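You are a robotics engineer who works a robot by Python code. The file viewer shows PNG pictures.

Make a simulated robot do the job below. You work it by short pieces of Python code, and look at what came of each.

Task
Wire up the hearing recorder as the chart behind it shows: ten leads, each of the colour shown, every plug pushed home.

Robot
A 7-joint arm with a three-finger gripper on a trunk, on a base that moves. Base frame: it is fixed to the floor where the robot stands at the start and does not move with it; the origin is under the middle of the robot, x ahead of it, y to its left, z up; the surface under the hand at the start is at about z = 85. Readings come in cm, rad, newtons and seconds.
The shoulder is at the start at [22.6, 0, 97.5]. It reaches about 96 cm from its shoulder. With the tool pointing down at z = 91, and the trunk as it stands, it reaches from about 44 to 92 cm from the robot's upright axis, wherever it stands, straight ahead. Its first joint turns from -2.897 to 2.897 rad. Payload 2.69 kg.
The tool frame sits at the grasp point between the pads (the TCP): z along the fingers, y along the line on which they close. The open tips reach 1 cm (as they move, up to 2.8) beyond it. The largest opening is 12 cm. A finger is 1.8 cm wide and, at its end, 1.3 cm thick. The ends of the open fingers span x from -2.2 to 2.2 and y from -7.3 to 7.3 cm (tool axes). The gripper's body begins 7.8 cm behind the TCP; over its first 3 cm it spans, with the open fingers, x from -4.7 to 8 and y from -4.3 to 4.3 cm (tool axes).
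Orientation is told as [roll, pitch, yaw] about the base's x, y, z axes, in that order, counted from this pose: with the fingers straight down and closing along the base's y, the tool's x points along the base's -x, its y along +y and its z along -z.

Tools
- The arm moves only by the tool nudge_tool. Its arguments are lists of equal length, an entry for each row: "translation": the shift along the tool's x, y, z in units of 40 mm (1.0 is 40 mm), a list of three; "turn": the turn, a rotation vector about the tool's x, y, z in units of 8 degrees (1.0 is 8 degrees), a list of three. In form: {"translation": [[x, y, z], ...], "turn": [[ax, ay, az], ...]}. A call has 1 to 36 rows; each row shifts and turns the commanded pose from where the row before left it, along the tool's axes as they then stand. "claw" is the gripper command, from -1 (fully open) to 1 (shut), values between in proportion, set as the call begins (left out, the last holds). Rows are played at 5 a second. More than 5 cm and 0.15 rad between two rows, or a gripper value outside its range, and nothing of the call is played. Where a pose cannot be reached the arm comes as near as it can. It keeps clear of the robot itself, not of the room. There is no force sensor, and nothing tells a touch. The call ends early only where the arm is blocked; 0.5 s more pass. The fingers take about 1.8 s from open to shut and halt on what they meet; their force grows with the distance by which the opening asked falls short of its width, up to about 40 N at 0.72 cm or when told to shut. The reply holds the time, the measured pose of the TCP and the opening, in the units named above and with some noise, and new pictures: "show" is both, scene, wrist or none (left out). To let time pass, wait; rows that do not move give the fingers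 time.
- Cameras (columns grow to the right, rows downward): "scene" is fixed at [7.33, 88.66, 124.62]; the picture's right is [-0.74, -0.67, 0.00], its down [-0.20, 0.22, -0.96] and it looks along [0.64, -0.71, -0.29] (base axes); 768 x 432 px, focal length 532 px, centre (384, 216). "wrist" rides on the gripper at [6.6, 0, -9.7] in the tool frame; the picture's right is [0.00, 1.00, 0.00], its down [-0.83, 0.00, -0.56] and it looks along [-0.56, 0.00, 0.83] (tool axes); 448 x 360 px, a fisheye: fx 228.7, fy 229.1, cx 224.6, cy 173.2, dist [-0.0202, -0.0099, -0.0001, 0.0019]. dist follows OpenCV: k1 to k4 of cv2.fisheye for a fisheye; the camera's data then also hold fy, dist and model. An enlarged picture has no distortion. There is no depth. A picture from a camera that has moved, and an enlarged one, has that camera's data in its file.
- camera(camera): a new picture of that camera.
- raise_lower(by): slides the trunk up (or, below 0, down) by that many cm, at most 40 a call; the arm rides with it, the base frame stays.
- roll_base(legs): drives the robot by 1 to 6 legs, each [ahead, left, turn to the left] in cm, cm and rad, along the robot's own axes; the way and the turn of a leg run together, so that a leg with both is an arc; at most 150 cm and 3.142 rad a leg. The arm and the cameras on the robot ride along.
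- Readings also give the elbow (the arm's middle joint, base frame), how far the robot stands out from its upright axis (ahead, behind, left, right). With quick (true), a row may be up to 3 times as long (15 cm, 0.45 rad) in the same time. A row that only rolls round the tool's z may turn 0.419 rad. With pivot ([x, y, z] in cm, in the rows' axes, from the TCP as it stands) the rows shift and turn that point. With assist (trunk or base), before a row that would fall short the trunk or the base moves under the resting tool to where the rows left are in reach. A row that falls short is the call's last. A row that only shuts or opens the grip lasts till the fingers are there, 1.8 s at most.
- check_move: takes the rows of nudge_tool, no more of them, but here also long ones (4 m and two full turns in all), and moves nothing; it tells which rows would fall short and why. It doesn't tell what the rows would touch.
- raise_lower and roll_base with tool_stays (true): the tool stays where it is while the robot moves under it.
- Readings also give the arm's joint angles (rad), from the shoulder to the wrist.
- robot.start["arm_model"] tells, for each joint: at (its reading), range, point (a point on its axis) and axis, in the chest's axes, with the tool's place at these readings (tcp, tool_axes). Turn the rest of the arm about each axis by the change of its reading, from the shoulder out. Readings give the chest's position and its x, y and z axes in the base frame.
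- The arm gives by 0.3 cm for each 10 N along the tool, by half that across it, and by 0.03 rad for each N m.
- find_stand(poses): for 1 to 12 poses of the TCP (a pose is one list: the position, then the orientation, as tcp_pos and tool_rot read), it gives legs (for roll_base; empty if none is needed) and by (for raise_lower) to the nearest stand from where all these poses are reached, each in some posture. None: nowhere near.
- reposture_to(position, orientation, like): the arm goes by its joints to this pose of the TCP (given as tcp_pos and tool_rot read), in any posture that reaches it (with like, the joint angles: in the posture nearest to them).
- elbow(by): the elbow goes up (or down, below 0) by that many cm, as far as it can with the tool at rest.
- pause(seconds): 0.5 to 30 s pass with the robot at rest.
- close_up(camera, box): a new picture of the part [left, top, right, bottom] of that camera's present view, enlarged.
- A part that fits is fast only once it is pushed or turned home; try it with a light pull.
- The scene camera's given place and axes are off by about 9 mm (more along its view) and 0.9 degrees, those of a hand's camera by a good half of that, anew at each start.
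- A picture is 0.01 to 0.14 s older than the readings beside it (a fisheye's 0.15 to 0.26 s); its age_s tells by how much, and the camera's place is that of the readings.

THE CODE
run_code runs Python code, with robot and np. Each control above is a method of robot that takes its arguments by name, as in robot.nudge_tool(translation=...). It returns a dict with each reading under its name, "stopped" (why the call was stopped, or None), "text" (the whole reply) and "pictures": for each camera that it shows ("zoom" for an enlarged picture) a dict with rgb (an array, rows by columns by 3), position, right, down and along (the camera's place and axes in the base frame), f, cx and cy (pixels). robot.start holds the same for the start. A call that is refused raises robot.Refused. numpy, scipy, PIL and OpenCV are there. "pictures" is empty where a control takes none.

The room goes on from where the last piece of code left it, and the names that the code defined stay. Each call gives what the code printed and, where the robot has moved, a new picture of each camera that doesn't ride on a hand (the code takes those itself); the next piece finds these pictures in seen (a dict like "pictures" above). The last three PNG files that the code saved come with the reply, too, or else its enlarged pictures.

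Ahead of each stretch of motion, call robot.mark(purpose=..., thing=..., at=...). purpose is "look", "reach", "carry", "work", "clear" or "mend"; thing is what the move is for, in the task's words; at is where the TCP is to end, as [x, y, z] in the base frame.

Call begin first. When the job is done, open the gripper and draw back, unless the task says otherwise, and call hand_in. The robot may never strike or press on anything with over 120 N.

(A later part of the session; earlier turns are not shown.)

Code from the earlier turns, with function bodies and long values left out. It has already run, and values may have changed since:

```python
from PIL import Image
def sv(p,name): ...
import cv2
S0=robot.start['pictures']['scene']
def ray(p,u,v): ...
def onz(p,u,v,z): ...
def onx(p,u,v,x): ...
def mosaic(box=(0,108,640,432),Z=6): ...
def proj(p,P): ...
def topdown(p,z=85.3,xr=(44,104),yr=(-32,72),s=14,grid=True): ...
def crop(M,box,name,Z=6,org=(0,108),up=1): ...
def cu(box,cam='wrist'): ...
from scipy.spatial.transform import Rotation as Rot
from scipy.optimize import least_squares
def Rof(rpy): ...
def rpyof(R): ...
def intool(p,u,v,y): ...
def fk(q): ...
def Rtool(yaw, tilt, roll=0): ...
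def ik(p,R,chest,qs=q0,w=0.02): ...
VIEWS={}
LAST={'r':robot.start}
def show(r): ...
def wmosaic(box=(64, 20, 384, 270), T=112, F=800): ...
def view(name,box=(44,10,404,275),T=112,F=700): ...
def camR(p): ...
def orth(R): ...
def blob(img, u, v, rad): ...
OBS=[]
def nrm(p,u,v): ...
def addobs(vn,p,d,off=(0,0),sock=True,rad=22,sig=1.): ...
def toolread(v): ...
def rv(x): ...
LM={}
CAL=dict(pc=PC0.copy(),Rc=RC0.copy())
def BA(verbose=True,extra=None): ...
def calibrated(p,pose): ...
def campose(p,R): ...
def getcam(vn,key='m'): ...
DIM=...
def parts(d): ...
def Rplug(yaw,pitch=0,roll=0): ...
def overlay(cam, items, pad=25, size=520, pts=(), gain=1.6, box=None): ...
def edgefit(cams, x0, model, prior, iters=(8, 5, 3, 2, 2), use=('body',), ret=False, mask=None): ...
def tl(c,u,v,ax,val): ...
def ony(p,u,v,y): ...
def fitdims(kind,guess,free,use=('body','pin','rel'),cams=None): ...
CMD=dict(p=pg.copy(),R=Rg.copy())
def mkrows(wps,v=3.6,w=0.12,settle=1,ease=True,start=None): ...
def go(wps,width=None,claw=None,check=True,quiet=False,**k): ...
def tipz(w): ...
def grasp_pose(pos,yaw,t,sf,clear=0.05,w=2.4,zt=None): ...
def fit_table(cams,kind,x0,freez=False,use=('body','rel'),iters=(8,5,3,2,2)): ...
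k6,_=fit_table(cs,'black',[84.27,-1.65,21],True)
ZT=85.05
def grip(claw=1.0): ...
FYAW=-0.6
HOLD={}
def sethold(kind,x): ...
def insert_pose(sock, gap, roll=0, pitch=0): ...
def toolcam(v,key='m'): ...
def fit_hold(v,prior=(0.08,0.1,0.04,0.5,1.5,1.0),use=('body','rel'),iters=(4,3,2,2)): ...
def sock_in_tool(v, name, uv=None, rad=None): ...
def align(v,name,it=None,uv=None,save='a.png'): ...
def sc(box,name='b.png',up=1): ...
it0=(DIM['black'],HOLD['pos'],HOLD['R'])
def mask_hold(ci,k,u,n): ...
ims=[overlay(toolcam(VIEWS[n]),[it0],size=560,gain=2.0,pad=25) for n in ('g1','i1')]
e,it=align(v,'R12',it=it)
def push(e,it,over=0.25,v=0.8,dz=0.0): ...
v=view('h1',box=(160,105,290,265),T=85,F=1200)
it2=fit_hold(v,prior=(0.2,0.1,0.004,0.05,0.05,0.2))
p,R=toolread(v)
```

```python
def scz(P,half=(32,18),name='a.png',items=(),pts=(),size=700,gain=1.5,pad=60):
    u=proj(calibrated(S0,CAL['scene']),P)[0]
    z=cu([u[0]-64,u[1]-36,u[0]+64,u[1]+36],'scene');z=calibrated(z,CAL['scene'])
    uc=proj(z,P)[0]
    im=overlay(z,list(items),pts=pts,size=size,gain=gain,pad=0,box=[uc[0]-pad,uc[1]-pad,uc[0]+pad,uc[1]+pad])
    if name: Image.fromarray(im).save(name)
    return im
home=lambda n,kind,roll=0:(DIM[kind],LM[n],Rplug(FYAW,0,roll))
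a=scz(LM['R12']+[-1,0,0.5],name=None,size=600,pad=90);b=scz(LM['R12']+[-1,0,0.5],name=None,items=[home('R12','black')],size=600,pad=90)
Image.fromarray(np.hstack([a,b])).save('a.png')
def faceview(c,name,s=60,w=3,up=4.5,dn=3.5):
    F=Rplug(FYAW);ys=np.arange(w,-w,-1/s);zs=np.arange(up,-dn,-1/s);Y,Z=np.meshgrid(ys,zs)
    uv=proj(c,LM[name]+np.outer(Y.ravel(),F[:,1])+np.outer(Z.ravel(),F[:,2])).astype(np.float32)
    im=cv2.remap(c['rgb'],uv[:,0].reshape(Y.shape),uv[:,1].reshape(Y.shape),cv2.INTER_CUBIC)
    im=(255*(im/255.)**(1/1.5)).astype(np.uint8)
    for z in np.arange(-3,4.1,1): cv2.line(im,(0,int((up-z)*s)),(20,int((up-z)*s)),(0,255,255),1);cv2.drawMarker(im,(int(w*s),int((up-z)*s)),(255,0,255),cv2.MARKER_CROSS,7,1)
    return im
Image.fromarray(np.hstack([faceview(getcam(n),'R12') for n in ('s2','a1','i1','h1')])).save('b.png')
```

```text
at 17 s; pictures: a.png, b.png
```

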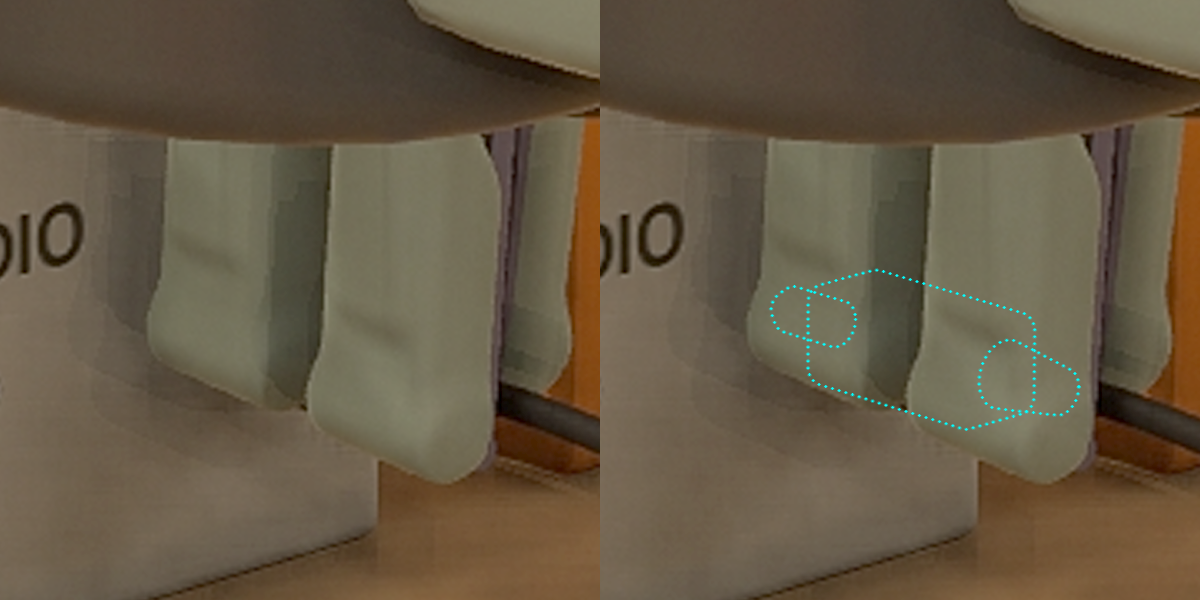

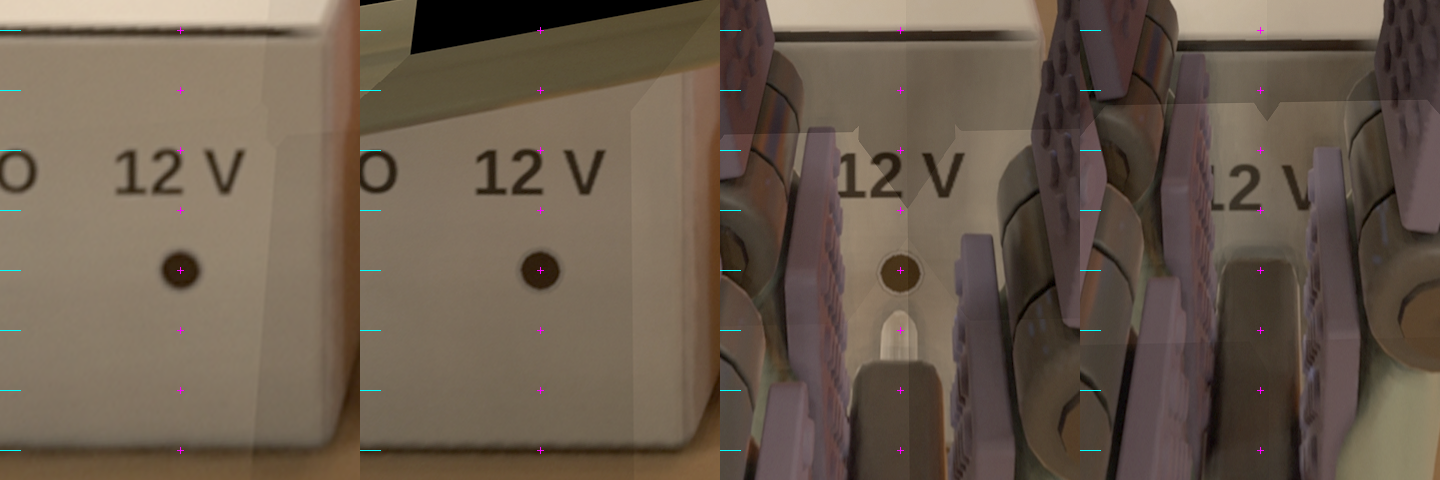

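```python
def scam(P):
    u=proj(calibrated(S0,CAL['scene']),np.array(P,float))[0]
    l=int(np.clip(u[0]-64,0,640));t=int(np.clip(u[1]-36,0,360))
    return calibrated(cu([l,t,l+128,t+72],'scene'),CAL['scene'])
z=scam([k6[0],k6[1],ZT]);k6,it=fit_table([z],'black',k6,iters=(14,10,6,3,2));Image.fromarray(overlay(z,[it],size=300)).save('b.png')
def release(w=2.3,back=0.35):
    F=Rplug(FYAW);return go([(CMD['p']-F[:,0]*back,CMD['R'])],width=w,v=0.2,settle=1,ease=False)
def standoff(x,t,sf,w=2.4,h=3.0):
    p,R=grasp_pose([x[0],x[1],0],x[2],t,sf,w=w);return p-Rplug(x[2])[:,0]*0.25*h+[0,0,h],R
robot.mark(purpose='clear',thing='black plug in GRABADOR 12 V',at=(CMD['p']+[-1.5,0,2.5]).round(1).tolist())
release()
c0=CMD['p'];p,R=standoff(k6,6,0.4)
robot.mark(purpose='reach',thing='black lead, plug for BATERIA 12 V',at=grasp_pose([k6[0],k6[1],0],k6[2],6,0.4)[0].round(1).tolist())
go([(c0+[-0.6,0,2.2],CMD['R']),(c0+[-2.5,-3,3.0],Rtool(8,6)),(p,R)],v=3)
v=view('a2',box=(150,110,300,250),T=80,F=1000)
k6,it=fit_table([getcam('a2')],'black',k6)
Image.fromarray(overlay(getcam('a2'),[it],size=500,pad=120)).save('a.png')
Image.fromarray(np.hstack([scz(LM['R12']+[-1,0,0],name=None,size=400,pad=80),scz(LM['R12']+[-1,0,0],name=None,items=[home('R12','black')],size=400,pad=80)])).save('c.png')
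```

```text
plug [84.523 -1.449 35.55  85.05 ] res 0.4 108
t 17.8 tcp [88.35, 7.26, 90.56] err [ 0.   -0.04 -0.01] [-3.  3.  3.] w 2.27 q [-0.58  1.69  1.4   1.54 -1.61 -1.68 -0.96] el [ 63.  35. 107.] ch 102.36
t 19.8 tcp [81.54, -3.57, 91.0] err [-0.03 -0.01 -0.08] [ 5. -2. -4.] w 2.27 q [-0.39  1.76  1.45  1.63 -1.67 -1.71 -1.87] el [ 66.  28. 110.] ch 102.63
plug [84.392 -1.642 36.517 85.05 ] res 0.31 94
at 20 s; pictures: scene, b.png, a.png, c.png
```

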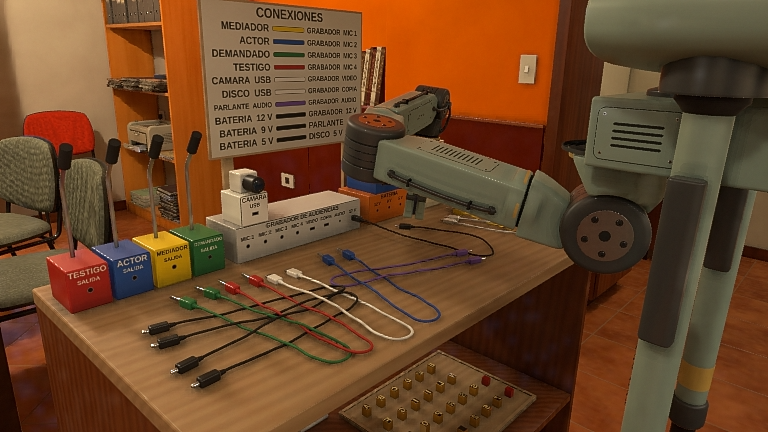

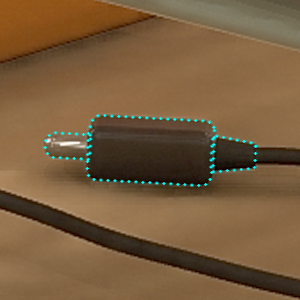

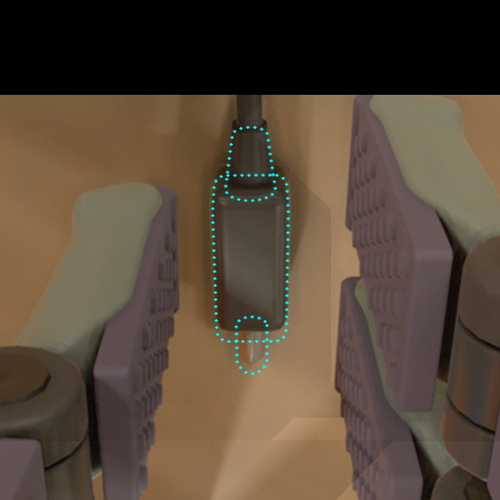

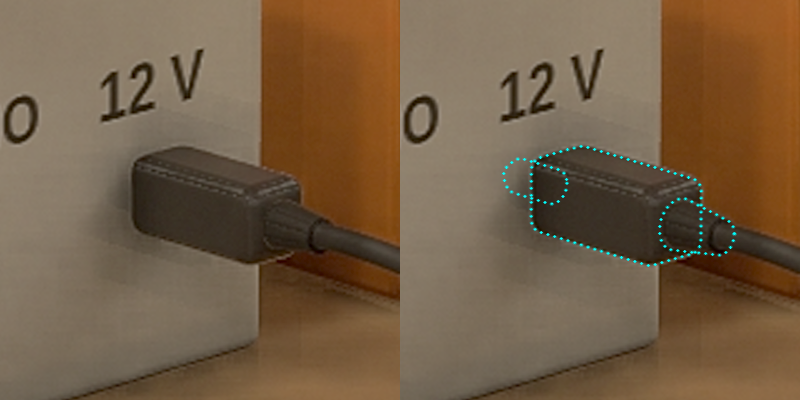

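```python
import inspect
src='''
def edgefit(cams,x0,model,prior,iters=(8,5,3,2,2),use=('body',),ret=False,mask=None):
    x=np.array(x0,float);x0=x.copy()
    for c in cams:
        if 'lab' not in c:
            g=(255*(c['rgb']/255.)**0.7).astype(np.uint8)
            c['lab']=cv2.GaussianBlur(cv2.cvtColor(g,cv2.COLOR_RGB2LAB).astype(np.float32)*np.array([1,2,2],np.float32),(0,0),0.8)
    for rng in iters:
        d,pos,R=model(x);PP=parts(d);data=[]
        for ci,c in enumerate(cams):
            H={k:proj(c,P@R.T+pos).astype(np.float32) for k,P in PP.items()}
            HH={k:cv2.convexHull(u) for k,u in H.items()}
            z=np.linalg.norm(pos-c['position']);ppc=c['f']/z
            behind=(R.T@(c['position']-pos))[0]<0
            axu=proj(c,pos+R[:,0])[0]-proj(c,pos)[0];axu/=np.linalg.norm(axu)
            for k in use:
                ii=cv2.convexHull(H[k],returnPoints=False)[:,0];ii=np.r_[ii,ii[0]];q=H[k][ii]
                L=np.r_[0,np.cumsum(np.linalg.norm(np.diff(q,axis=0),axis=1))];cen=q.mean(0)
                for t in np.arange(0,L[-1],0.06*ppc):
                    j=min(np.searchsorted(L,t,'right')-1,len(L)-2);e=q[j+1]-q[j];le=np.linalg.norm(e)
                    if le<1e-6: continue
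                    w=(t-L[j])/le;u=q[j]+w*e;n=np.array([e[1],-e[0]])/le
                    if n@(u-cen)<0:n=-n
                    if any(cv2.pointPolygonTest(HH[o],(float(u[0]),float(u[1])),True)>-0.06*ppc for o in HH if o!=k and not(behind and k=='body' and o=='pin')): continue
                    if k=='rel' and n@axu<-0.5: continue
                    if mask is not None and not mask(ci,k,u,n,axu): continue
                    S=np.arange(-rng*ppc/30-1,rng*ppc/30+1.01,0.5)
                    pr=cv2.remap(c['lab'],(u[0]+S*n[0]).astype(np.float32)[None],(u[1]+S*n[1]).astype(np.float32)[None],cv2.INTER_LINEAR)[0]
                    g=np.linalg.norm(pr[2:]-pr[:-2],axis=1);S=S[1:-1]
                    m=int(np.argmax(g))
                    if m==0 or m==len(g)-1 or g[m]<1.5: continue
                    den=g[m-1]-2*g[m]+g[m+1];so=S[m]+(0.25*(g[m-1]-g[m+1])/den if den<0 else 0)
                    data.append((ci,k,ii[j],ii[j+1],w,n,u+so*n,min(g[m]/10,1.5)**0.5*30/ppc))
        def f(x):
            d,pos,R=model(x);PP=parts(d)
            U={(ci,k):proj(c,PP[k]@R.T+pos) for ci,c in enumerate(cams) for k in use}
            return np.array([wt*(n@((1-w)*U[ci,k][a]+w*U[ci,k][b]-tg)) for ci,k,a,b,w,n,tg,wt in data])
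        fs=max(0.7,rng/4)
        def g_(x):
            r=f(x);return np.r_[np.sign(r)*fs*np.sqrt(np.log1p((r/fs)**2))*0.5,(x-x0)/prior]
        s=least_squares(g_,x,x_scale=prior,max_nfev=20);x=s.x
    res=f(x)
    if ret: return x,np.median(np.abs(res)),len(data)
    return x
'''
exec(src)
z=scam([k6[0],k6[1],ZT]);k6s,its=fit_table([z],'black',k6,iters=(14,10,6,3,2))
ca=getcam('a2');k6,it=fit_table([ca],'black',k6,iters=(10,6,4,3,2))
Image.fromarray(np.hstack([overlay(z,[its],size=400),overlay(ca,[it],size=400,pad=40)])).save('a.png')
w=getcam('a2','w');im=cv2.resize(w['rgb'],None,fx=2.5,fy=2.5,interpolation=cv2.INTER_CUBIC)
for n in ('B12','B9','B5','R12','AUDIO','COPIA','PA','P9'):
    u=(proj(w,LM[n])[0]+0.5)*2.5-0.5;cv2.drawMarker(im,(int(u[0]),int(u[1])),(0,255,255),cv2.MARKER_CROSS,7,1)
Image.fromarray(im[:720]).save('b.png')
```

```text
plug [84.529 -1.448 35.341 85.05 ] res 0.4 144
plug [84.219 -1.764 36.705 85.05 ] res 0.38 143
at 20 s; pictures: a.png, b.png
```

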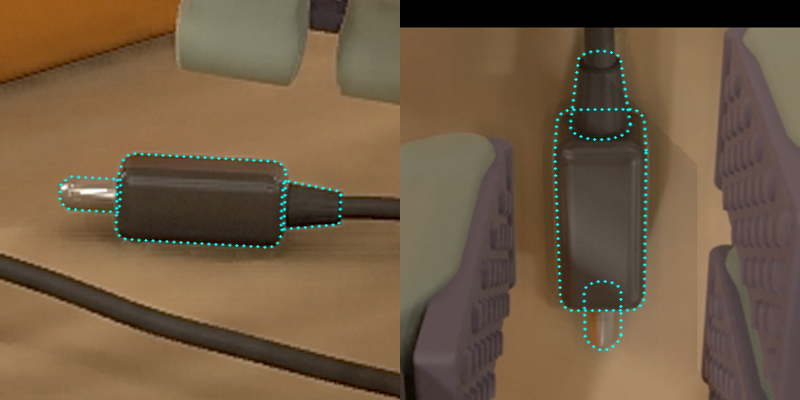

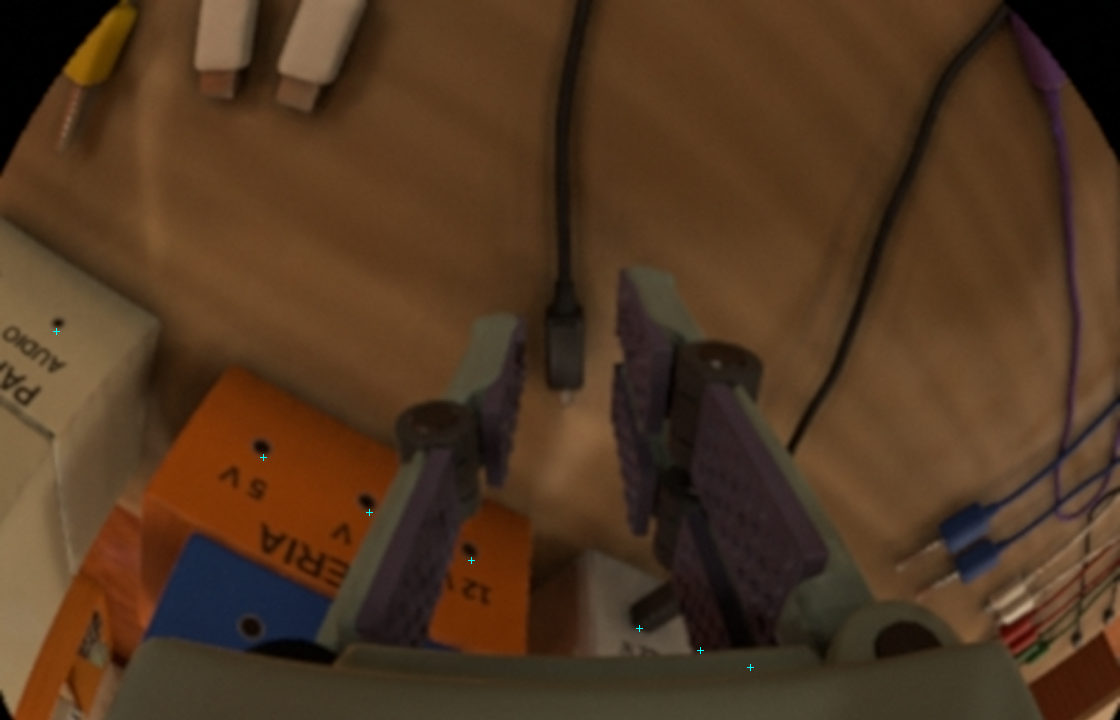

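```python
def sockres(vn,names,T=50):
    v=VIEWS[vn];w=getcam(vn,'w');out={}
    for n in names:
        u=proj(w,LM[n])[0]
        if not(20<u[0]<428 and 10<u[1]<262): continue
        z=calibrated(cu([max(u[0]-T/2,0),max(u[1]-T/2,0),u[0]+T/2,u[1]+T/2]),(w['position'],camR(w)))
        u0=proj(z,LM[n])[0];dist=np.linalg.norm(LM[n]-z['position']);ppc=z['f']/(((LM[n]-z['position'])@z['along']))
        g=cv2.GaussianBlur(z['rgb'].max(2).astype(np.float32),(0,0),ppc*0.12);Y,X=np.mgrid[:g.shape[0],:g.shape[1]]
        g[np.hypot(X-u0[0],Y-u0[1])>ppc*0.6]=999;j=np.unravel_index(np.argmin(g),g.shape)
        b=blob(z['rgb'],j[1],j[0],ppc*(1.0 if n in('VIDEO','COPIA','DU','CAM') else 0.62))
        if b is None: continue
        out[n]=(nrm(z,b[0],b[1]),b[2]/ppc**2);print(vn,n,'off cm',((b[:2]-u0)/ppc).round(3),'area',round(b[2]/ppc**2,3),'age',z['age_s'])
    return out
o1=sockres('a2',['B5','B9','B12','PA','D5']);print(VIEWS['a2']['r']['tcp_pos'],VIEWS['a2']['r']['tool_rot'],VIEWS['a2']['w']['position'])
LAST['r']=robot.pause(seconds=0.5)
v=view('a2b',box=(150,110,300,250),T=80,F=1000)
o2=sockres('a2b',['B5','B9','B12','PA','D5']);print(v['r']['tcp_pos'],v['r']['tool_rot'],v['w']['position'],CMD['p'],rpyof(CMD['R']))
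```

```text
a2 B5 off cm [-0.03  -0.318] area 0.301 age 0.22
a2 B9 off cm [-0.041 -0.327] area 0.277 age 0.22
a2 B12 off cm [-0.044 -0.336] area 0.258 age 0.22
a2 PA off cm [ 0.044 -0.28 ] area 0.188 age 0.22
a2 D5 off cm [0.644 0.209] area 0.642 age 0.22
[81.54, -3.57, 91.0] [0.003, -0.109, 0.616] [75.39 -8.03 99.98]
a2b B5 off cm [ 0.015 -0.086] area 0.303 age 0.23
a2b B9 off cm [-0.002 -0.08 ] area 0.278 age 0.23
a2b B12 off cm [-0.011 -0.072] area 0.261 age 0.23
a2b PA off cm [ 0.07  -0.101] area 0.189 age 0.23
a2b D5 off cm [0.51  0.159] area 0.844 age 0.23
[81.53, -3.55, 91.03] [0.002, -0.109, 0.614] [ 75.38  -7.99 100.01] [81.572 -3.558 91.084] [ 0.    -0.105  0.62 ]
at 20 s; pictures: scene, 174_zoom.png, 175_zoom.png, 176_zoom.png
```

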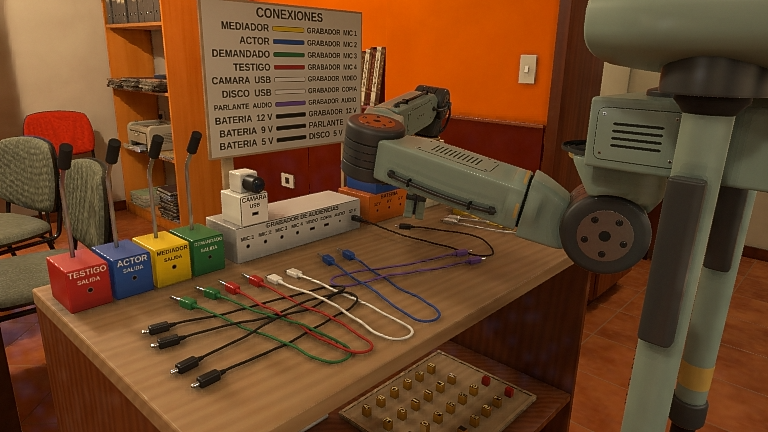

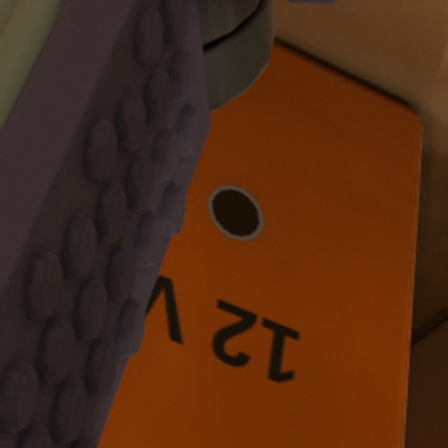

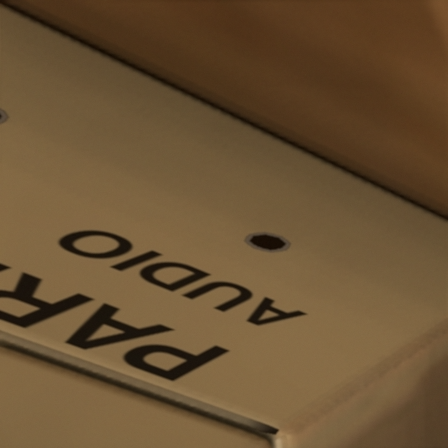

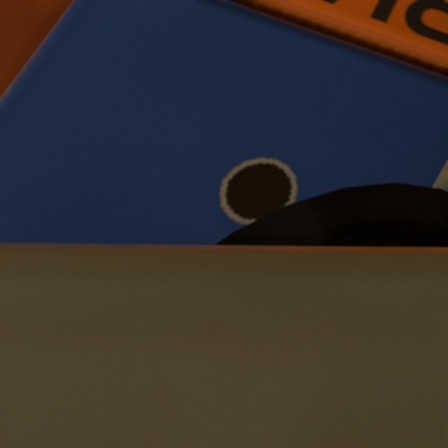

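```python
def addsock(vn,o,names=None):
    for n,(uv,a) in o.items():
        if names is None or n in names: OBS.append((vn,n,uv,0.5/1000))
addsock('a2b',o2,['B5','B9','B12','PA']);BA(verbose=False);print(CAL['pc'],CAL['ztab'],LM['B12'],LM['R12'],LM['MIC1'])
CNT=[10]
def snap(box=(150,105,300,255),T=82,F=1100):
    CNT[0]+=1;n='v%d'%CNT[0];v=view(n,box,T,F);v['name']=n;v['cmd']=(CMD['p'].copy(),CMD['R'].copy())
    p,R=toolread(v);v['tool']=((2*p+CMD['p'])/3,R);v['pose']=campose(*v['tool']);return v
def pick(kind,x,t,sf,w=2.4,clear=0.05):
    p,R=grasp_pose([x[0],x[1],0],x[2],t,sf,clear=clear,w=w);ax=Rplug(x[2])[:,0]
    r=go([(p-0.12*ax+[0,0,1.6],R),(p,R)],v=2.0,settle=0)
    r=grip();sethold(kind,x);return r
def carry(name,via=(),gap=0.6,roll=0,v=3.0,lift=2.2):
    d=DIM[HOLD['kind']];p,R=insert_pose(LM[name],d['l']+gap,roll);c0=CMD['p']
    wps=[(c0+[0,0,lift]+(p-c0)*[0.04,0.04,0],CMD['R'])]+list(via)+[(p+[-1.2,0,0.15],R),(p,R)]
    return go(wps,v=v,settle=3)
def measure(name,ref=None):
    v=snap();it=fit_hold(v,prior=(0.15,0.1,0.004,0.05,0.05,0.3),iters=(6,4,3,2));e,it=align(v,name,it=it,save='m.png')
    ims=[np.array(Image.open('m.png'))]
    if ref is not None: ims.append(overlay(toolcam(ref),[it],size=500,gain=1.8,pad=45))
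    Image.fromarray(np.hstack(ims)).save('m.png');return e,it,v
k6,it=fit_table([getcam('a2b')],'black',k6,iters=(10,6,4,3,2))
pick('black',k6,6,0.4);vg=snap()
robot.mark(purpose='carry',thing='black plug to BATERIA 12 V',at=insert_pose(LM['B12'],0)[0].round(1).tolist())
p,R=insert_pose(LM['B12'],1.55)
go([(CMD['p']+[0.5,0.3,1.8],Rtool(28,6)),(p+[-1.2,-0.1,0.1],Rtool(4,6)),(p,R)],v=3,settle=3)
e,it,v=measure('B12',vg)
```

```text
[  6.272  -0.197 -10.565] 85.09436472990399 [91.166 -1.014 88.093] [91.243  7.274 88.105] [91.564 35.208 88.106]
plug [84.456 -1.507 36.374 85.05 ] res 0.48 141
t 21.6 tcp [82.09, -3.14, 88.01] err [-0.05  0.07 -0.07] [ 2. -0. -1.] w 2.27 q [-0.39  1.72  1.48  1.64 -1.62 -1.68 -1.88] el [ 66.  28. 108.] ch 102.63
grip t 22.5 tcp [82.09, -3.14, 88.0] err [-0.05  0.07 -0.08] w 1.3 None
hold [-2.607  0.     2.721] tilt 6.000000000000001
t 24.6 tcp [86.81, -0.86, 90.59] err [0.07 0.11 0.06] [-3. -3.  0.] w 1.3 q [-0.43  1.72  1.43  1.52 -1.62 -1.67 -1.09] el [ 65.  30. 108.] ch 102.31
in hand: d [-0.066 -0.02  -0.   ] roll,pitch,yaw [ 0.001 -0.001 -0.24 ] res 0.65 133
socket seen - mapped [ 0.     0.003 -0.06 ] area cm2 0.242
tip->socket (along, left, up) [ 0.64  -0.024 -0.13 ] axis yaw,pitch deg [-0.231  0.188]
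at 25 s; pictures: scene, m.png
```

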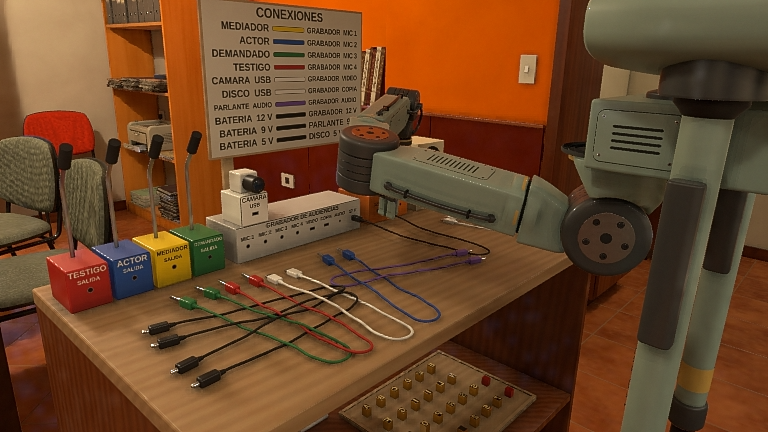

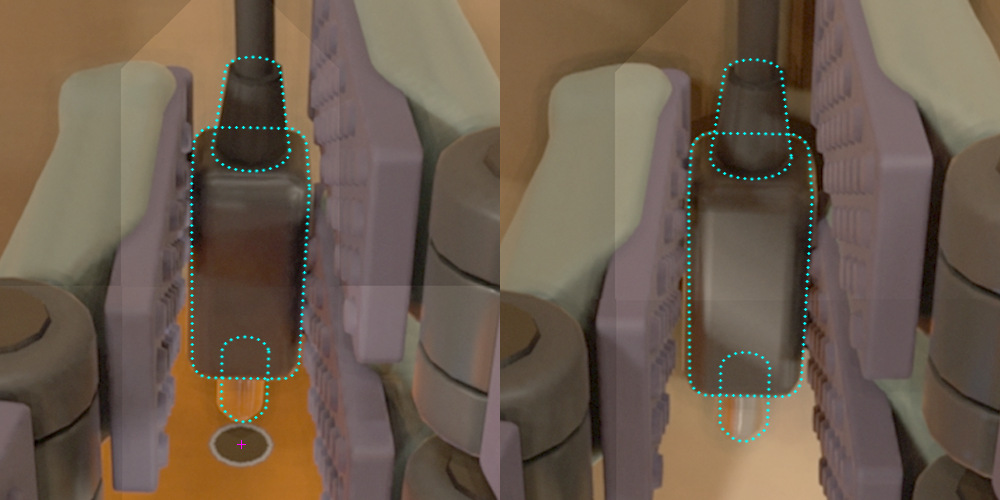

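```python
def seat(name,e,it,over=0.2,dz=0.02,v=0.8):
    push(e,it,over=over,dz=dz,v=v)
    v_=snap();it2=fit_hold(v_,prior=(0.2,0.1,0.004,0.05,0.05,0.3),iters=(6,4,3,2))
    p,R=toolread(v_);g=Rplug(FYAW).T@(LM[name]-(p+R@it2[1]));print('front gap',g)
    # label against the scene reference
    c=calibrated(v_['m'],campose(p,R));A=faceview(c,name,w=2,up=3,dn=1.5);B=faceview(getcam('scene'),name,w=2,up=3,dn=1.5)
    Image.fromarray(np.hstack([A,B])).save('f.png');return g,v_
robot.mark(purpose='work',thing='push black plug home in BATERIA 12 V',at=insert_pose(LM['B12'],0)[0].round(1).tolist())
g,vh=seat('B12',e,it)
```

```text
t 25.9 tcp [88.16, -0.83, 90.54] err [-0.37  0.18  0.12] [0. 5. 4.] w 1.3 q [-0.4   1.72  1.43  1.44 -1.61 -1.68 -1.05] el [ 66.  28. 108.] ch 102.32
in hand: d [ 0.022 -0.002  0.   ] roll,pitch,yaw [ 0.    -0.001 -0.163] res 0.51 131
front gap [ 0.128 -0.026  0.011]
at 26 s; pictures: scene, f.png
```

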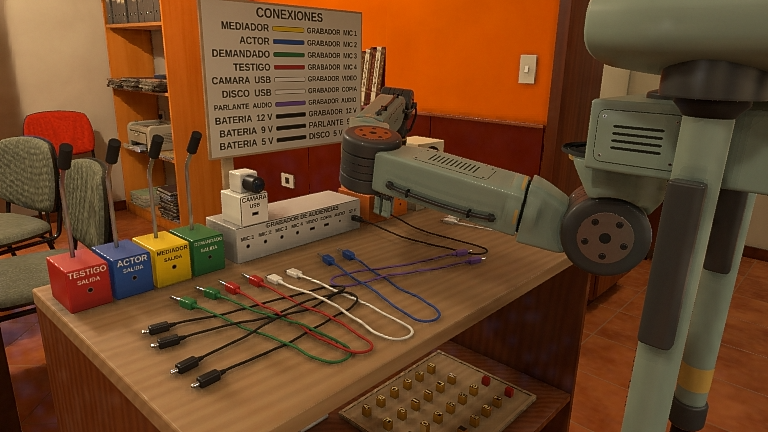

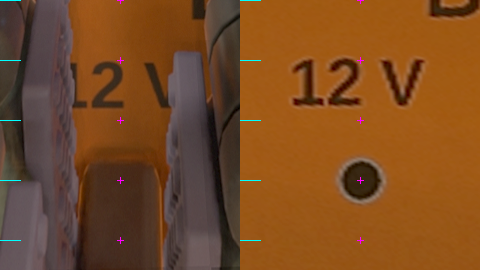

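```python
SCN=getcam('scene')
PL={}
for n,k,x0 in [('g1','jack',[82.86,53.3,11]),('g2','jack',[83.46,48.77,12.5]),('r1','jack',[82.88,45.07,1.5]),('r2','jack',[82.55,40.53,-0.4]),('w1','usb',[81.37,37.36,-3]),('w2','usb',[81.1,33.33,1.5])]:
    PL[n],_=fit_table([SCN],k,[x0[0]+0.25,x0[1]+0.1,x0[2]],iters=(14,10,6,3,2))
robot.mark(purpose='clear',thing='black plug in BATERIA 12 V',at=(CMD['p']+[-1.5,0,2.5]).round(1).tolist())
release(w=2.15)
c0=CMD['p'];p,R=standoff(PL['r1'],10,0.5,w=2.15)
robot.mark(purpose='reach',thing='red lead, plug for TESTIGO',at=grasp_pose([*PL['r1'][:2],0],PL['r1'][2],10,0.5)[0].round(1).tolist())
go([(c0+[-0.9,0,2.2],CMD['R']),(c0+[-5,5,4.5],Rtool(0,7)),(p+[-0.5,-8,2.5],R),(p,R)],v=4.4,settle=3)
def look(name,kind,x=None,iters=(12,8,5,3,2),pad=150):
    v=snap(box=(140,100,310,255),T=90,F=1000);c=getcam(v['name'])
    PL[name],it=fit_table([c],kind,PL[name] if x is None else x,iters=iters)
    Image.fromarray(overlay(c,[it],size=520,pad=pad)).save('l.png');return v
v=look('r1','jack')
def verify(name,kind,roll=0,fit=True,size=300):
    z=scam(LM[name]+[-1,0,0]);d=DIM[kind]
    model=lambda x:(d,LM[name]+Rplug(FYAW)@[x[0],0,x[1]],Rplug(FYAW,0,roll+x[2]))
    x,e,n=edgefit([z],[0,0,0],model,np.array([0.5,0.05,5]),use=('body','rel'),ret=True,iters=(8,5,3,2));print(name,'depth,z,roll',x,'res',round(e,2),n)
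    return overlay(z,[model([0,0,x[2]])],size=size,pad=30,gain=1.7)
Image.fromarray(np.hstack([verify('R12','black'),verify('B12','black')])).save('c.png')
```

```text
plug [82.953 53.431  9.183 85.05 ] res 0.77 141
plug [83.559 48.899  8.765 85.05 ] res 0.85 140
plug [82.956 45.184 -1.294 85.05 ] res 0.92 130
plug [82.579 40.682 -1.901 85.05 ] res 0.76 129
plug [81.4   37.543 -2.605 85.05 ] res 0.37 118
plug [81.161 33.484  1.659 85.05 ] res 0.3 125
t 26.6 tcp [88.28, -0.89, 90.49] err [0.1  0.12 0.07] [-0. -7.  2.] w 2.18 q [-0.41  1.73  1.44  1.46 -1.61 -1.66 -1.06] el [ 66.  29. 108.] ch 102.31
t 30.1 tcp [79.02, 45.44, 90.98] err [-0.04  0.17 -0.22] [ 1.  6. -0.] w 2.18 q [-1.39  1.57  1.27  1.7  -1.56 -1.71 -0.28] el [ 41.  52. 103.] ch 102.56
plug [82.847 45.145  0.219 85.05 ] res 0.33 152
R12 depth,z,roll [0.381 0.003 0.009] res 0.2 6
B12 depth,z,roll [0.422 0.057 0.908] res 0.91 37
at 30 s; pictures: scene, l.png, c.png
```

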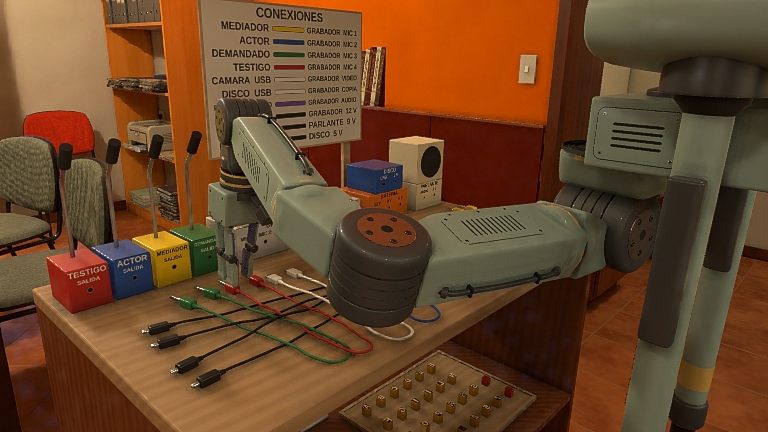

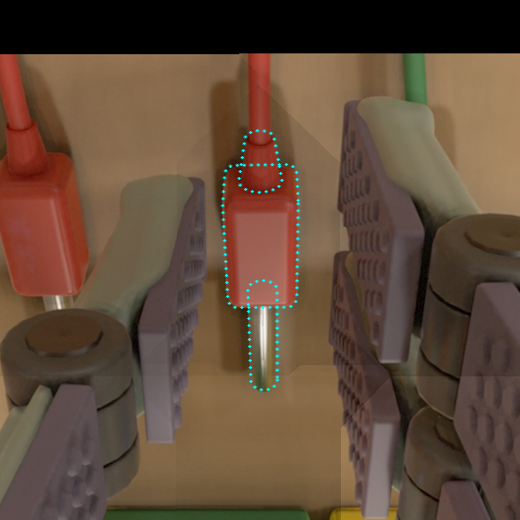

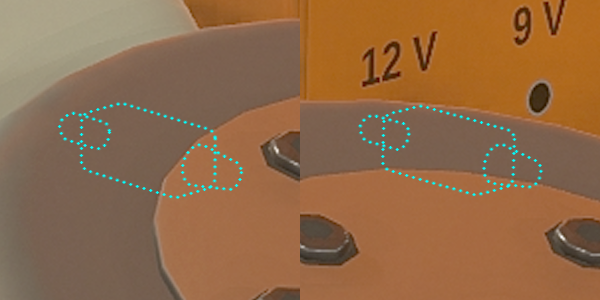

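```python
SK={n:'jack' for n in('TES','ACT','MED','DEM','MIC1','MIC2','MIC3','MIC4')};SK.update({n:'usb' for n in('VIDEO','COPIA','DU','CAM')});SK.update({n:'black' for n in('R12','B12','B9','B5','P9','D5')});SK.update(AUDIO='purple',PA='purple')
DONE=['R12','B12']
def rect(c,name,s=50,h=1.3):
    F=Rplug(FYAW);a=np.arange(-int(h*s),int(h*s)+1)/s;Y,Z=np.meshgrid(-a,-a)
    uv=proj(c,LM[name]+np.outer(Y.ravel(),F[:,1])+np.outer(Z.ravel(),F[:,2])).astype(np.float32)
    return cv2.remap(c['rgb'],uv[:,0].reshape(Y.shape),uv[:,1].reshape(Y.shape),cv2.INTER_CUBIC),uv.reshape(Y.shape+(2,))
def findsock(c,name):
    im,uv=rect(c,name);g=im.max(2).astype(np.float32);s=50;k=SK[name]
    hy,hz=(0.9,0.5) if k=='usb' else ({'jack':0.52,'black':0.47,'purple':0.38}[k],)*2
    Y,Z=np.meshgrid(np.arange(-int(hy*s),int(hy*s)+1)/s,np.arange(-int(hz*s),int(hz*s)+1)/s)
    dd=np.maximum(abs(Y)-0.645,abs(Z)-0.27) if k=='usb' else np.hypot(Y,Z)-{'jack':0.36,'black':0.32,'purple':0.22}[k]
    T=np.clip(dd/0.04+0.5,0,1).astype(np.float32)
    C=cv2.matchTemplate(g,T,cv2.TM_CCOEFF_NORMED);j=np.unravel_index(np.argmax(C),C.shape)
    if not(0<j[0]<C.shape[0]-1 and 0<j[1]<C.shape[1]-1): return None,0,None
    sub=lambda a,b,c_:0.5*(a-c_)/(a-2*b+c_)
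    y=j[0]+sub(*C[j[0]-1:j[0]+2,j[1]])+T.shape[0]//2;x=j[1]+sub(*C[j[0],j[1]-1:j[1]+2])+T.shape[1]//2
    u=cv2.getRectSubPix(uv[...,0].copy(),(1,1),(float(x),float(y)))[0,0],cv2.getRectSubPix(uv[...,1].copy(),(1,1),(float(x),float(y)))[0,0]
    return np.array(u,float),float(C[j]),np.array([65-x,65-y])/s
def refine(v,names=None,thr=0.85,ba=True):
    vn=v['name'];w=calibrated(v['w'],v['pose']);k=0
    for n in names or SK:
        if n in DONE: continue
        u=proj(w,LM[n])[0]
        if not(40<u[0]<408 and 20<u[1]<256) or (LM[n]-w['position'])[0]<0.35*np.linalg.norm(LM[n]-w['position']): continue
        z=calibrated(cu([u[0]-30,max(u[1]-30,0),u[0]+30,u[1]+30]),v['pose'])
        uv,sc_,off=findsock(z,n)
        if sc_>thr: OBS.append((vn,n,nrm(z,*uv),0.6/1000));k+=1;print(' ',n,off.round(2),round(sc_,2),end=';')
    print()
    if k and ba:
        BA(verbose=False);P,R=CAL['C'][vn];v['pose']=(P,R);Rt=R@CAL['Rc'].T;v['tool']=(P-Rt@CAL['pc'],Rt)
        print('cal',CAL['pc'],'ztab',round(CAL['ztab'],3),'zsock',round(LM['MIC1'][2],3),'tool-cmd',v['tool'][0]-v['cmd'][0])
def snap(box=(150,105,300,255),T=82,F=1100):
    CNT[0]+=1;n='v%d'%CNT[0];v=view(n,box,T,F);v['name']=n;v['cmd']=(CMD['p'].copy(),CMD['R'].copy())
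    v['tool']=toolread(v);v['pose']=campose(*v['tool']);return v
print([ (n,findsock(SCN,n)[1:]) for n in('TES','MIC1','VIDEO','AUDIO','B9')])
v['tool']=toolread(v);v['pose']=campose(*v['tool']);print(v['tool'][0]-CMD['p'])
refine(v)
print({n:LM[n].round(2) for n in('TES','ACT','MED','DEM','MIC1','R12')})
PL['r1'],it=fit_table([getcam(v['name'])],'jack',PL['r1']);PL['g2'],_=fit_table([getcam('scene')],'jack',PL['g2'])
Image.fromarray(v['w']['rgb']).save('a.png')
```

```text
[('TES', (0.9728290438652039, array([-0.001, -0.   ]))), ('MIC1', (0.9722288846969604, array([-0.001,  0.005]))), ('VIDEO', (0.9688214659690857, array([-0.003, -0.   ]))), ('AUDIO', (0.9708495140075684, array([-0.001, -0.004]))), ('B9', (0.9833463430404663, array([ 0.001, -0.   ])))]
[-0.007  0.12  -0.169]
  TES [ 0.29 -0.26] 0.98;  MIC1 [ 0.02 -0.17] 0.87;  MIC2 [ 0.03 -0.16] 0.97;  MIC3 [ 0.01 -0.15] 0.96;  MIC4 [ 0.01 -0.14] 0.97;
cal [  6.257  -0.204 -10.573] ztab 85.039 zsock 88.037 tool-cmd [ 0.003  0.119 -0.103]
{'TES': array([91.73, 63.73, 88.04]), 'ACT': array([91.7 , 56.94, 88.04]), 'MED': array([91.64, 50.16, 88.04]), 'DEM': array([91.58, 43.37, 88.04]), 'MIC1': array([91.51, 35.27, 88.04]), 'R12': array([91.26,  7.31, 88.04])}
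plug [82.865 45.188  0.233 85.05 ] res 0.33 152
plug [83.372 49.016  8.437 85.05 ] res 0.94 139
at 30 s; pictures: a.png
```

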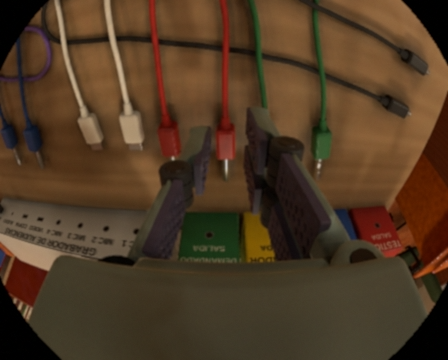

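```python
ZT=85.03
def pick(kind,x,t,sf,v,w=2.15,clear=0.06,side=0.0,zt=None):
    p,R=grasp_pose([x[0],x[1],0],x[2],t,sf,clear=clear,w=w,zt=zt);F=Rplug(x[2]);p=p+F[:,1]*side
    off=v['tool'][0]-v['cmd'][0];pc_=p-off
    r=go([(pc_-0.08*F[:,0]+[0,0,1.7],R),(pc_,R)],v=2.0,settle=0)
    r=grip()
    d=DIM[kind];pos=np.array([x[0],x[1],(ZT if zt is None else zt)+d['H']/2]);pp=R.T@(pos-p);pp[1]=-0.02
    HOLD.update(kind=kind,pos=pp,R=R.T@F)
    vg=snap();it=fit_hold(vg,prior=(0.15,0.1,0.004,0.05,0.05,0.3),iters=(8,6,4,3,2));HOLD['pos'],HOLD['R']=it[1],it[2]
    print('grasp pose - plan',vg['tool'][0]-p);return vg
def sock_in_tool(v,name,uv=None,rad=None):
    c=calibrated(v['m'],v['pose']);p,R=v['tool']
    u,s_,off=findsock(c,name);print('socket off',off,'score',round(s_,2))
    o,d=ray(c,*u);n_=Rplug(FYAW)[:,0];P=o+d*((LM[name]-o)@n_)/(d@n_)
    P=P+d*0.35*(LM[name]-P)[2]/d[2]   # share the misfit between height and depth
    return R.T@(P-p),R,u
def measure(name,ref=None,ba=True):
    v=snap(box=(150,105,300,262),T=85)
    if ba: refine(v)
    it=fit_hold(v,prior=(0.15,0.1,0.004,0.05,0.05,0.3),iters=(6,4,3,2));e,it=align(v,name,it=it,save='m.png')
    ims=[np.array(Image.open('m.png'))]
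    if ref is not None: ims.append(overlay(toolcam(ref),[it],pts=[it[1]+it[2][:,0]*(it[0]['l']+0.6)],size=500,gain=1.8,pad=45))
    Image.fromarray(np.hstack(ims)).save('m.png');return e,it,v
vg=pick('jack',PL['r1'],10,0.5,v,side=-0.1)
robot.mark(purpose='carry',thing='red plug to TESTIGO',at=insert_pose(LM['TES'],0)[0].round(1).tolist())
carry('TES',via=[(CMD['p']+[1.2,8,3.4],CMD['R'])],lift=2.4)
e,it,v=measure('TES',vg)
```

```text
t 31.3 tcp [79.72, 45.19, 88.29] err [ 0.    0.23 -0.  ] [-1.  2. -4.] w 2.18 q [-1.39  1.53  1.31  1.71 -1.51 -1.67 -0.31] el [ 42.  53. 102.] ch 102.56
grip t 32.4 tcp [79.72, 45.18, 88.29] err [ 0.    0.22 -0.  ] w 1.51 None
in hand: d [-0.043 -0.002 -0.   ] roll,pitch,yaw [ 0.001 -0.    -0.175] res 0.57 141
grasp pose - plan [ 0.011 -0.046  0.066]
t 35.1 tcp [85.29, 64.07, 90.66] err [0.16 0.26 0.19] [ 0. -2.  6.] w 1.51 q [-1.16  1.64  1.3   0.85 -1.5  -1.65  0.31] el [ 49.  49. 106.] ch 102.34
  ACT [0.12 0.1 ] 0.89;  MED [0.13 0.12] 0.95;
cal [  6.262  -0.209 -10.575] ztab 85.043 zsock 88.048 tool-cmd [0.132 0.149 0.143]
in hand: d [ 0.003 -0.    -0.   ] roll,pitch,yaw [-0.     0.    -0.042] res 0.55 129
socket off [0.008 0.043] score 0.64
tip->socket (along, left, up) [ 0.536 -0.113 -0.117] axis yaw,pitch deg [0.319 0.132]
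at 35 s; pictures: scene, m.png
```

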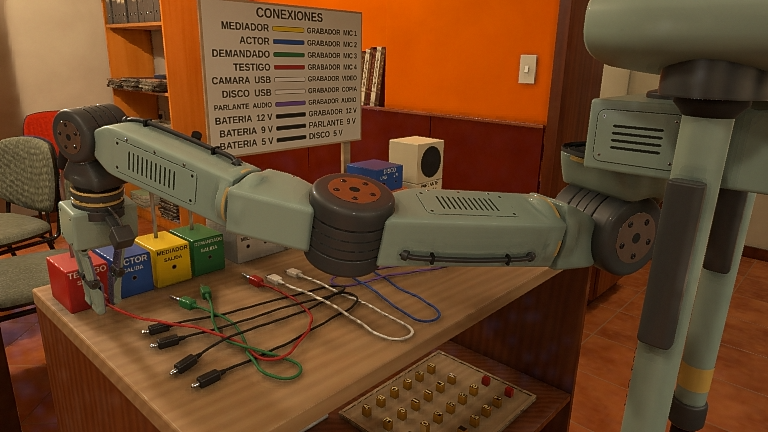

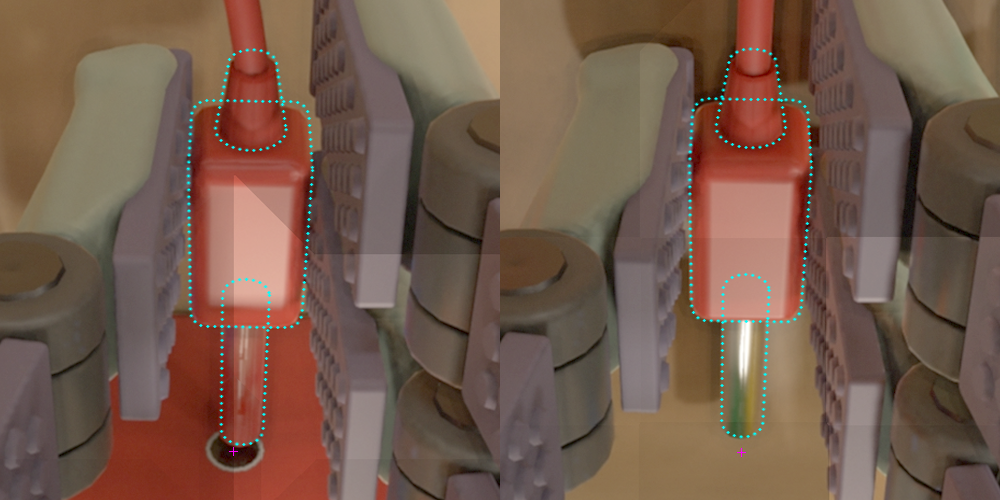

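```python
def push(e,it,over=0.2,v=0.9,dz=0.0):
    F=Rplug(FYAW);d=it[0];c0=CMD['p'];R=CMD['R']
    a=c0+F@np.array([max(e[0]-0.3,0.05),e[1],e[2]+dz]);b=c0+F@np.array([e[0]+d['l']+over,e[1],e[2]+dz])
    HOLD['pos'],HOLD['R']=it[1],it[2]
    tr,tu,poses=mkrows([(b,R)],v=v,settle=2,start=(a,R))
    tr=[(R.T@(a-c0)/4).tolist()]+tr;tu=[[0,0,0]]+tu
    r=robot.nudge_tool(translation=tr,turn=tu);CMD['p']=b;LAST['r']=r
    print('t',r['time_s'],'stop',r['stopped'],'err',(np.array(r['tcp_pos'])-b).round(2),(Rot.from_matrix(Rof(r['tool_rot'])@R.T).as_rotvec()*1000).round(0),'w',r['width'])
    if r['stopped']: print(r['text'])
    return r
robot.mark(purpose='work',thing='push red plug home in TESTIGO',at=insert_pose(LM['TES'],0)[0].round(1).tolist())
g,vh=seat('TES',e+[0,0.02,0],it,dz=0.0)
z=sc([130,260,330,400],'b.png')
```

```text
t 37.1 stop None err [-0.65  0.2   0.31] [-2. 14.  5.] w 1.51
in hand: d [ 0.083  0.004 -0.   ] roll,pitch,yaw [ 0.001 -0.001 -0.12 ] res 0.71 144
front gap [ 0.497 -0.055 -0.074]
at 37 s; pictures: scene, f.png, b.png
```

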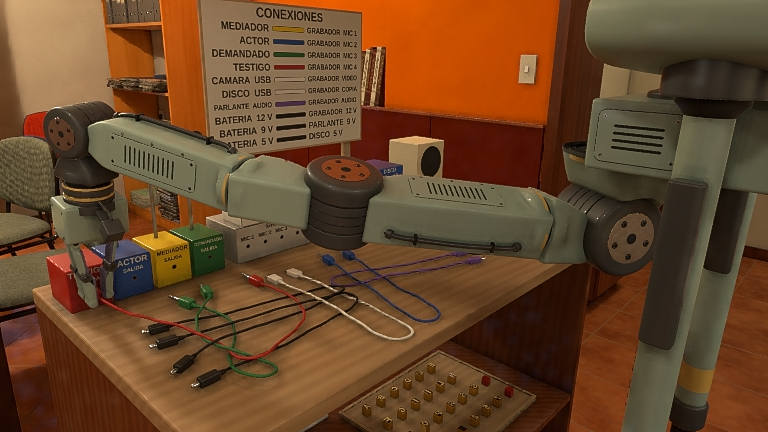

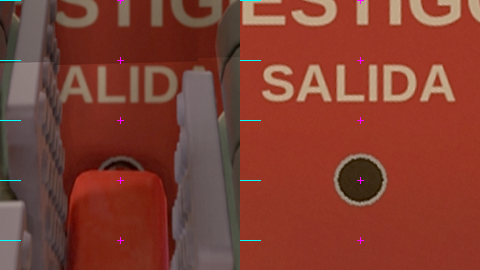

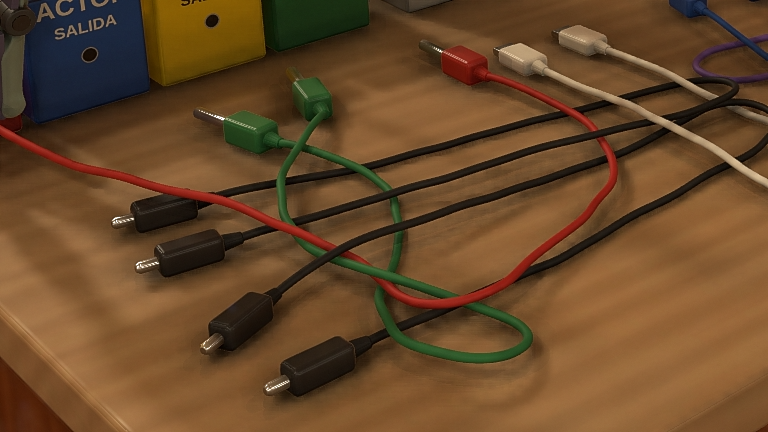

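```python
z=calibrated(cu([50,255,178,327],'scene'),CAL['scene'])
A=overlay(z,[home('TES','jack')],size=600,pad=60,gain=1.5)
z2=cu([20,110,200,320],'scene');
B=cv2.resize(z2['rgb'][:,200:570],None,fx=600/432,fy=600/432)
Image.fromarray(np.hstack([A,B[:600]])).save('a.png')
Image.fromarray(overlay(toolcam(vh),[(DIM['jack'],HOLD['pos'],HOLD['R'])],size=500,pad=45)).save('b.png')
print(LAST['r']['text'])
```

```text
time_s: 37.1
tcp_pos: [88.11, 63.88, 90.66]
tool_rot: [-0.002, -0.161, -0.002]
width: 1.51
joint angles: [-0.998, 1.662, 1.309, 0.578, -1.468, -1.646, 0.421]
elbow: [54.05, 46.4, 106.63]
joints allow a turn about the tool's z of: [2.443, -3.316]
trunk travel left (down, up): [-60.3, 1.0]
robot x, y, heading: [8.9, 17.97, -0.003]
stands out: [82.4, 30.6, 50.8, 30.6]
chest position: [21.66, 17.97, 102.29]
chest axes: [[1.0, -0.0009, 0.0012], [0.0009, 1.0, 0.0002], [-0.0012, -0.0002, 1.0]]
at 37 s; pictures: a.png, b.png
```

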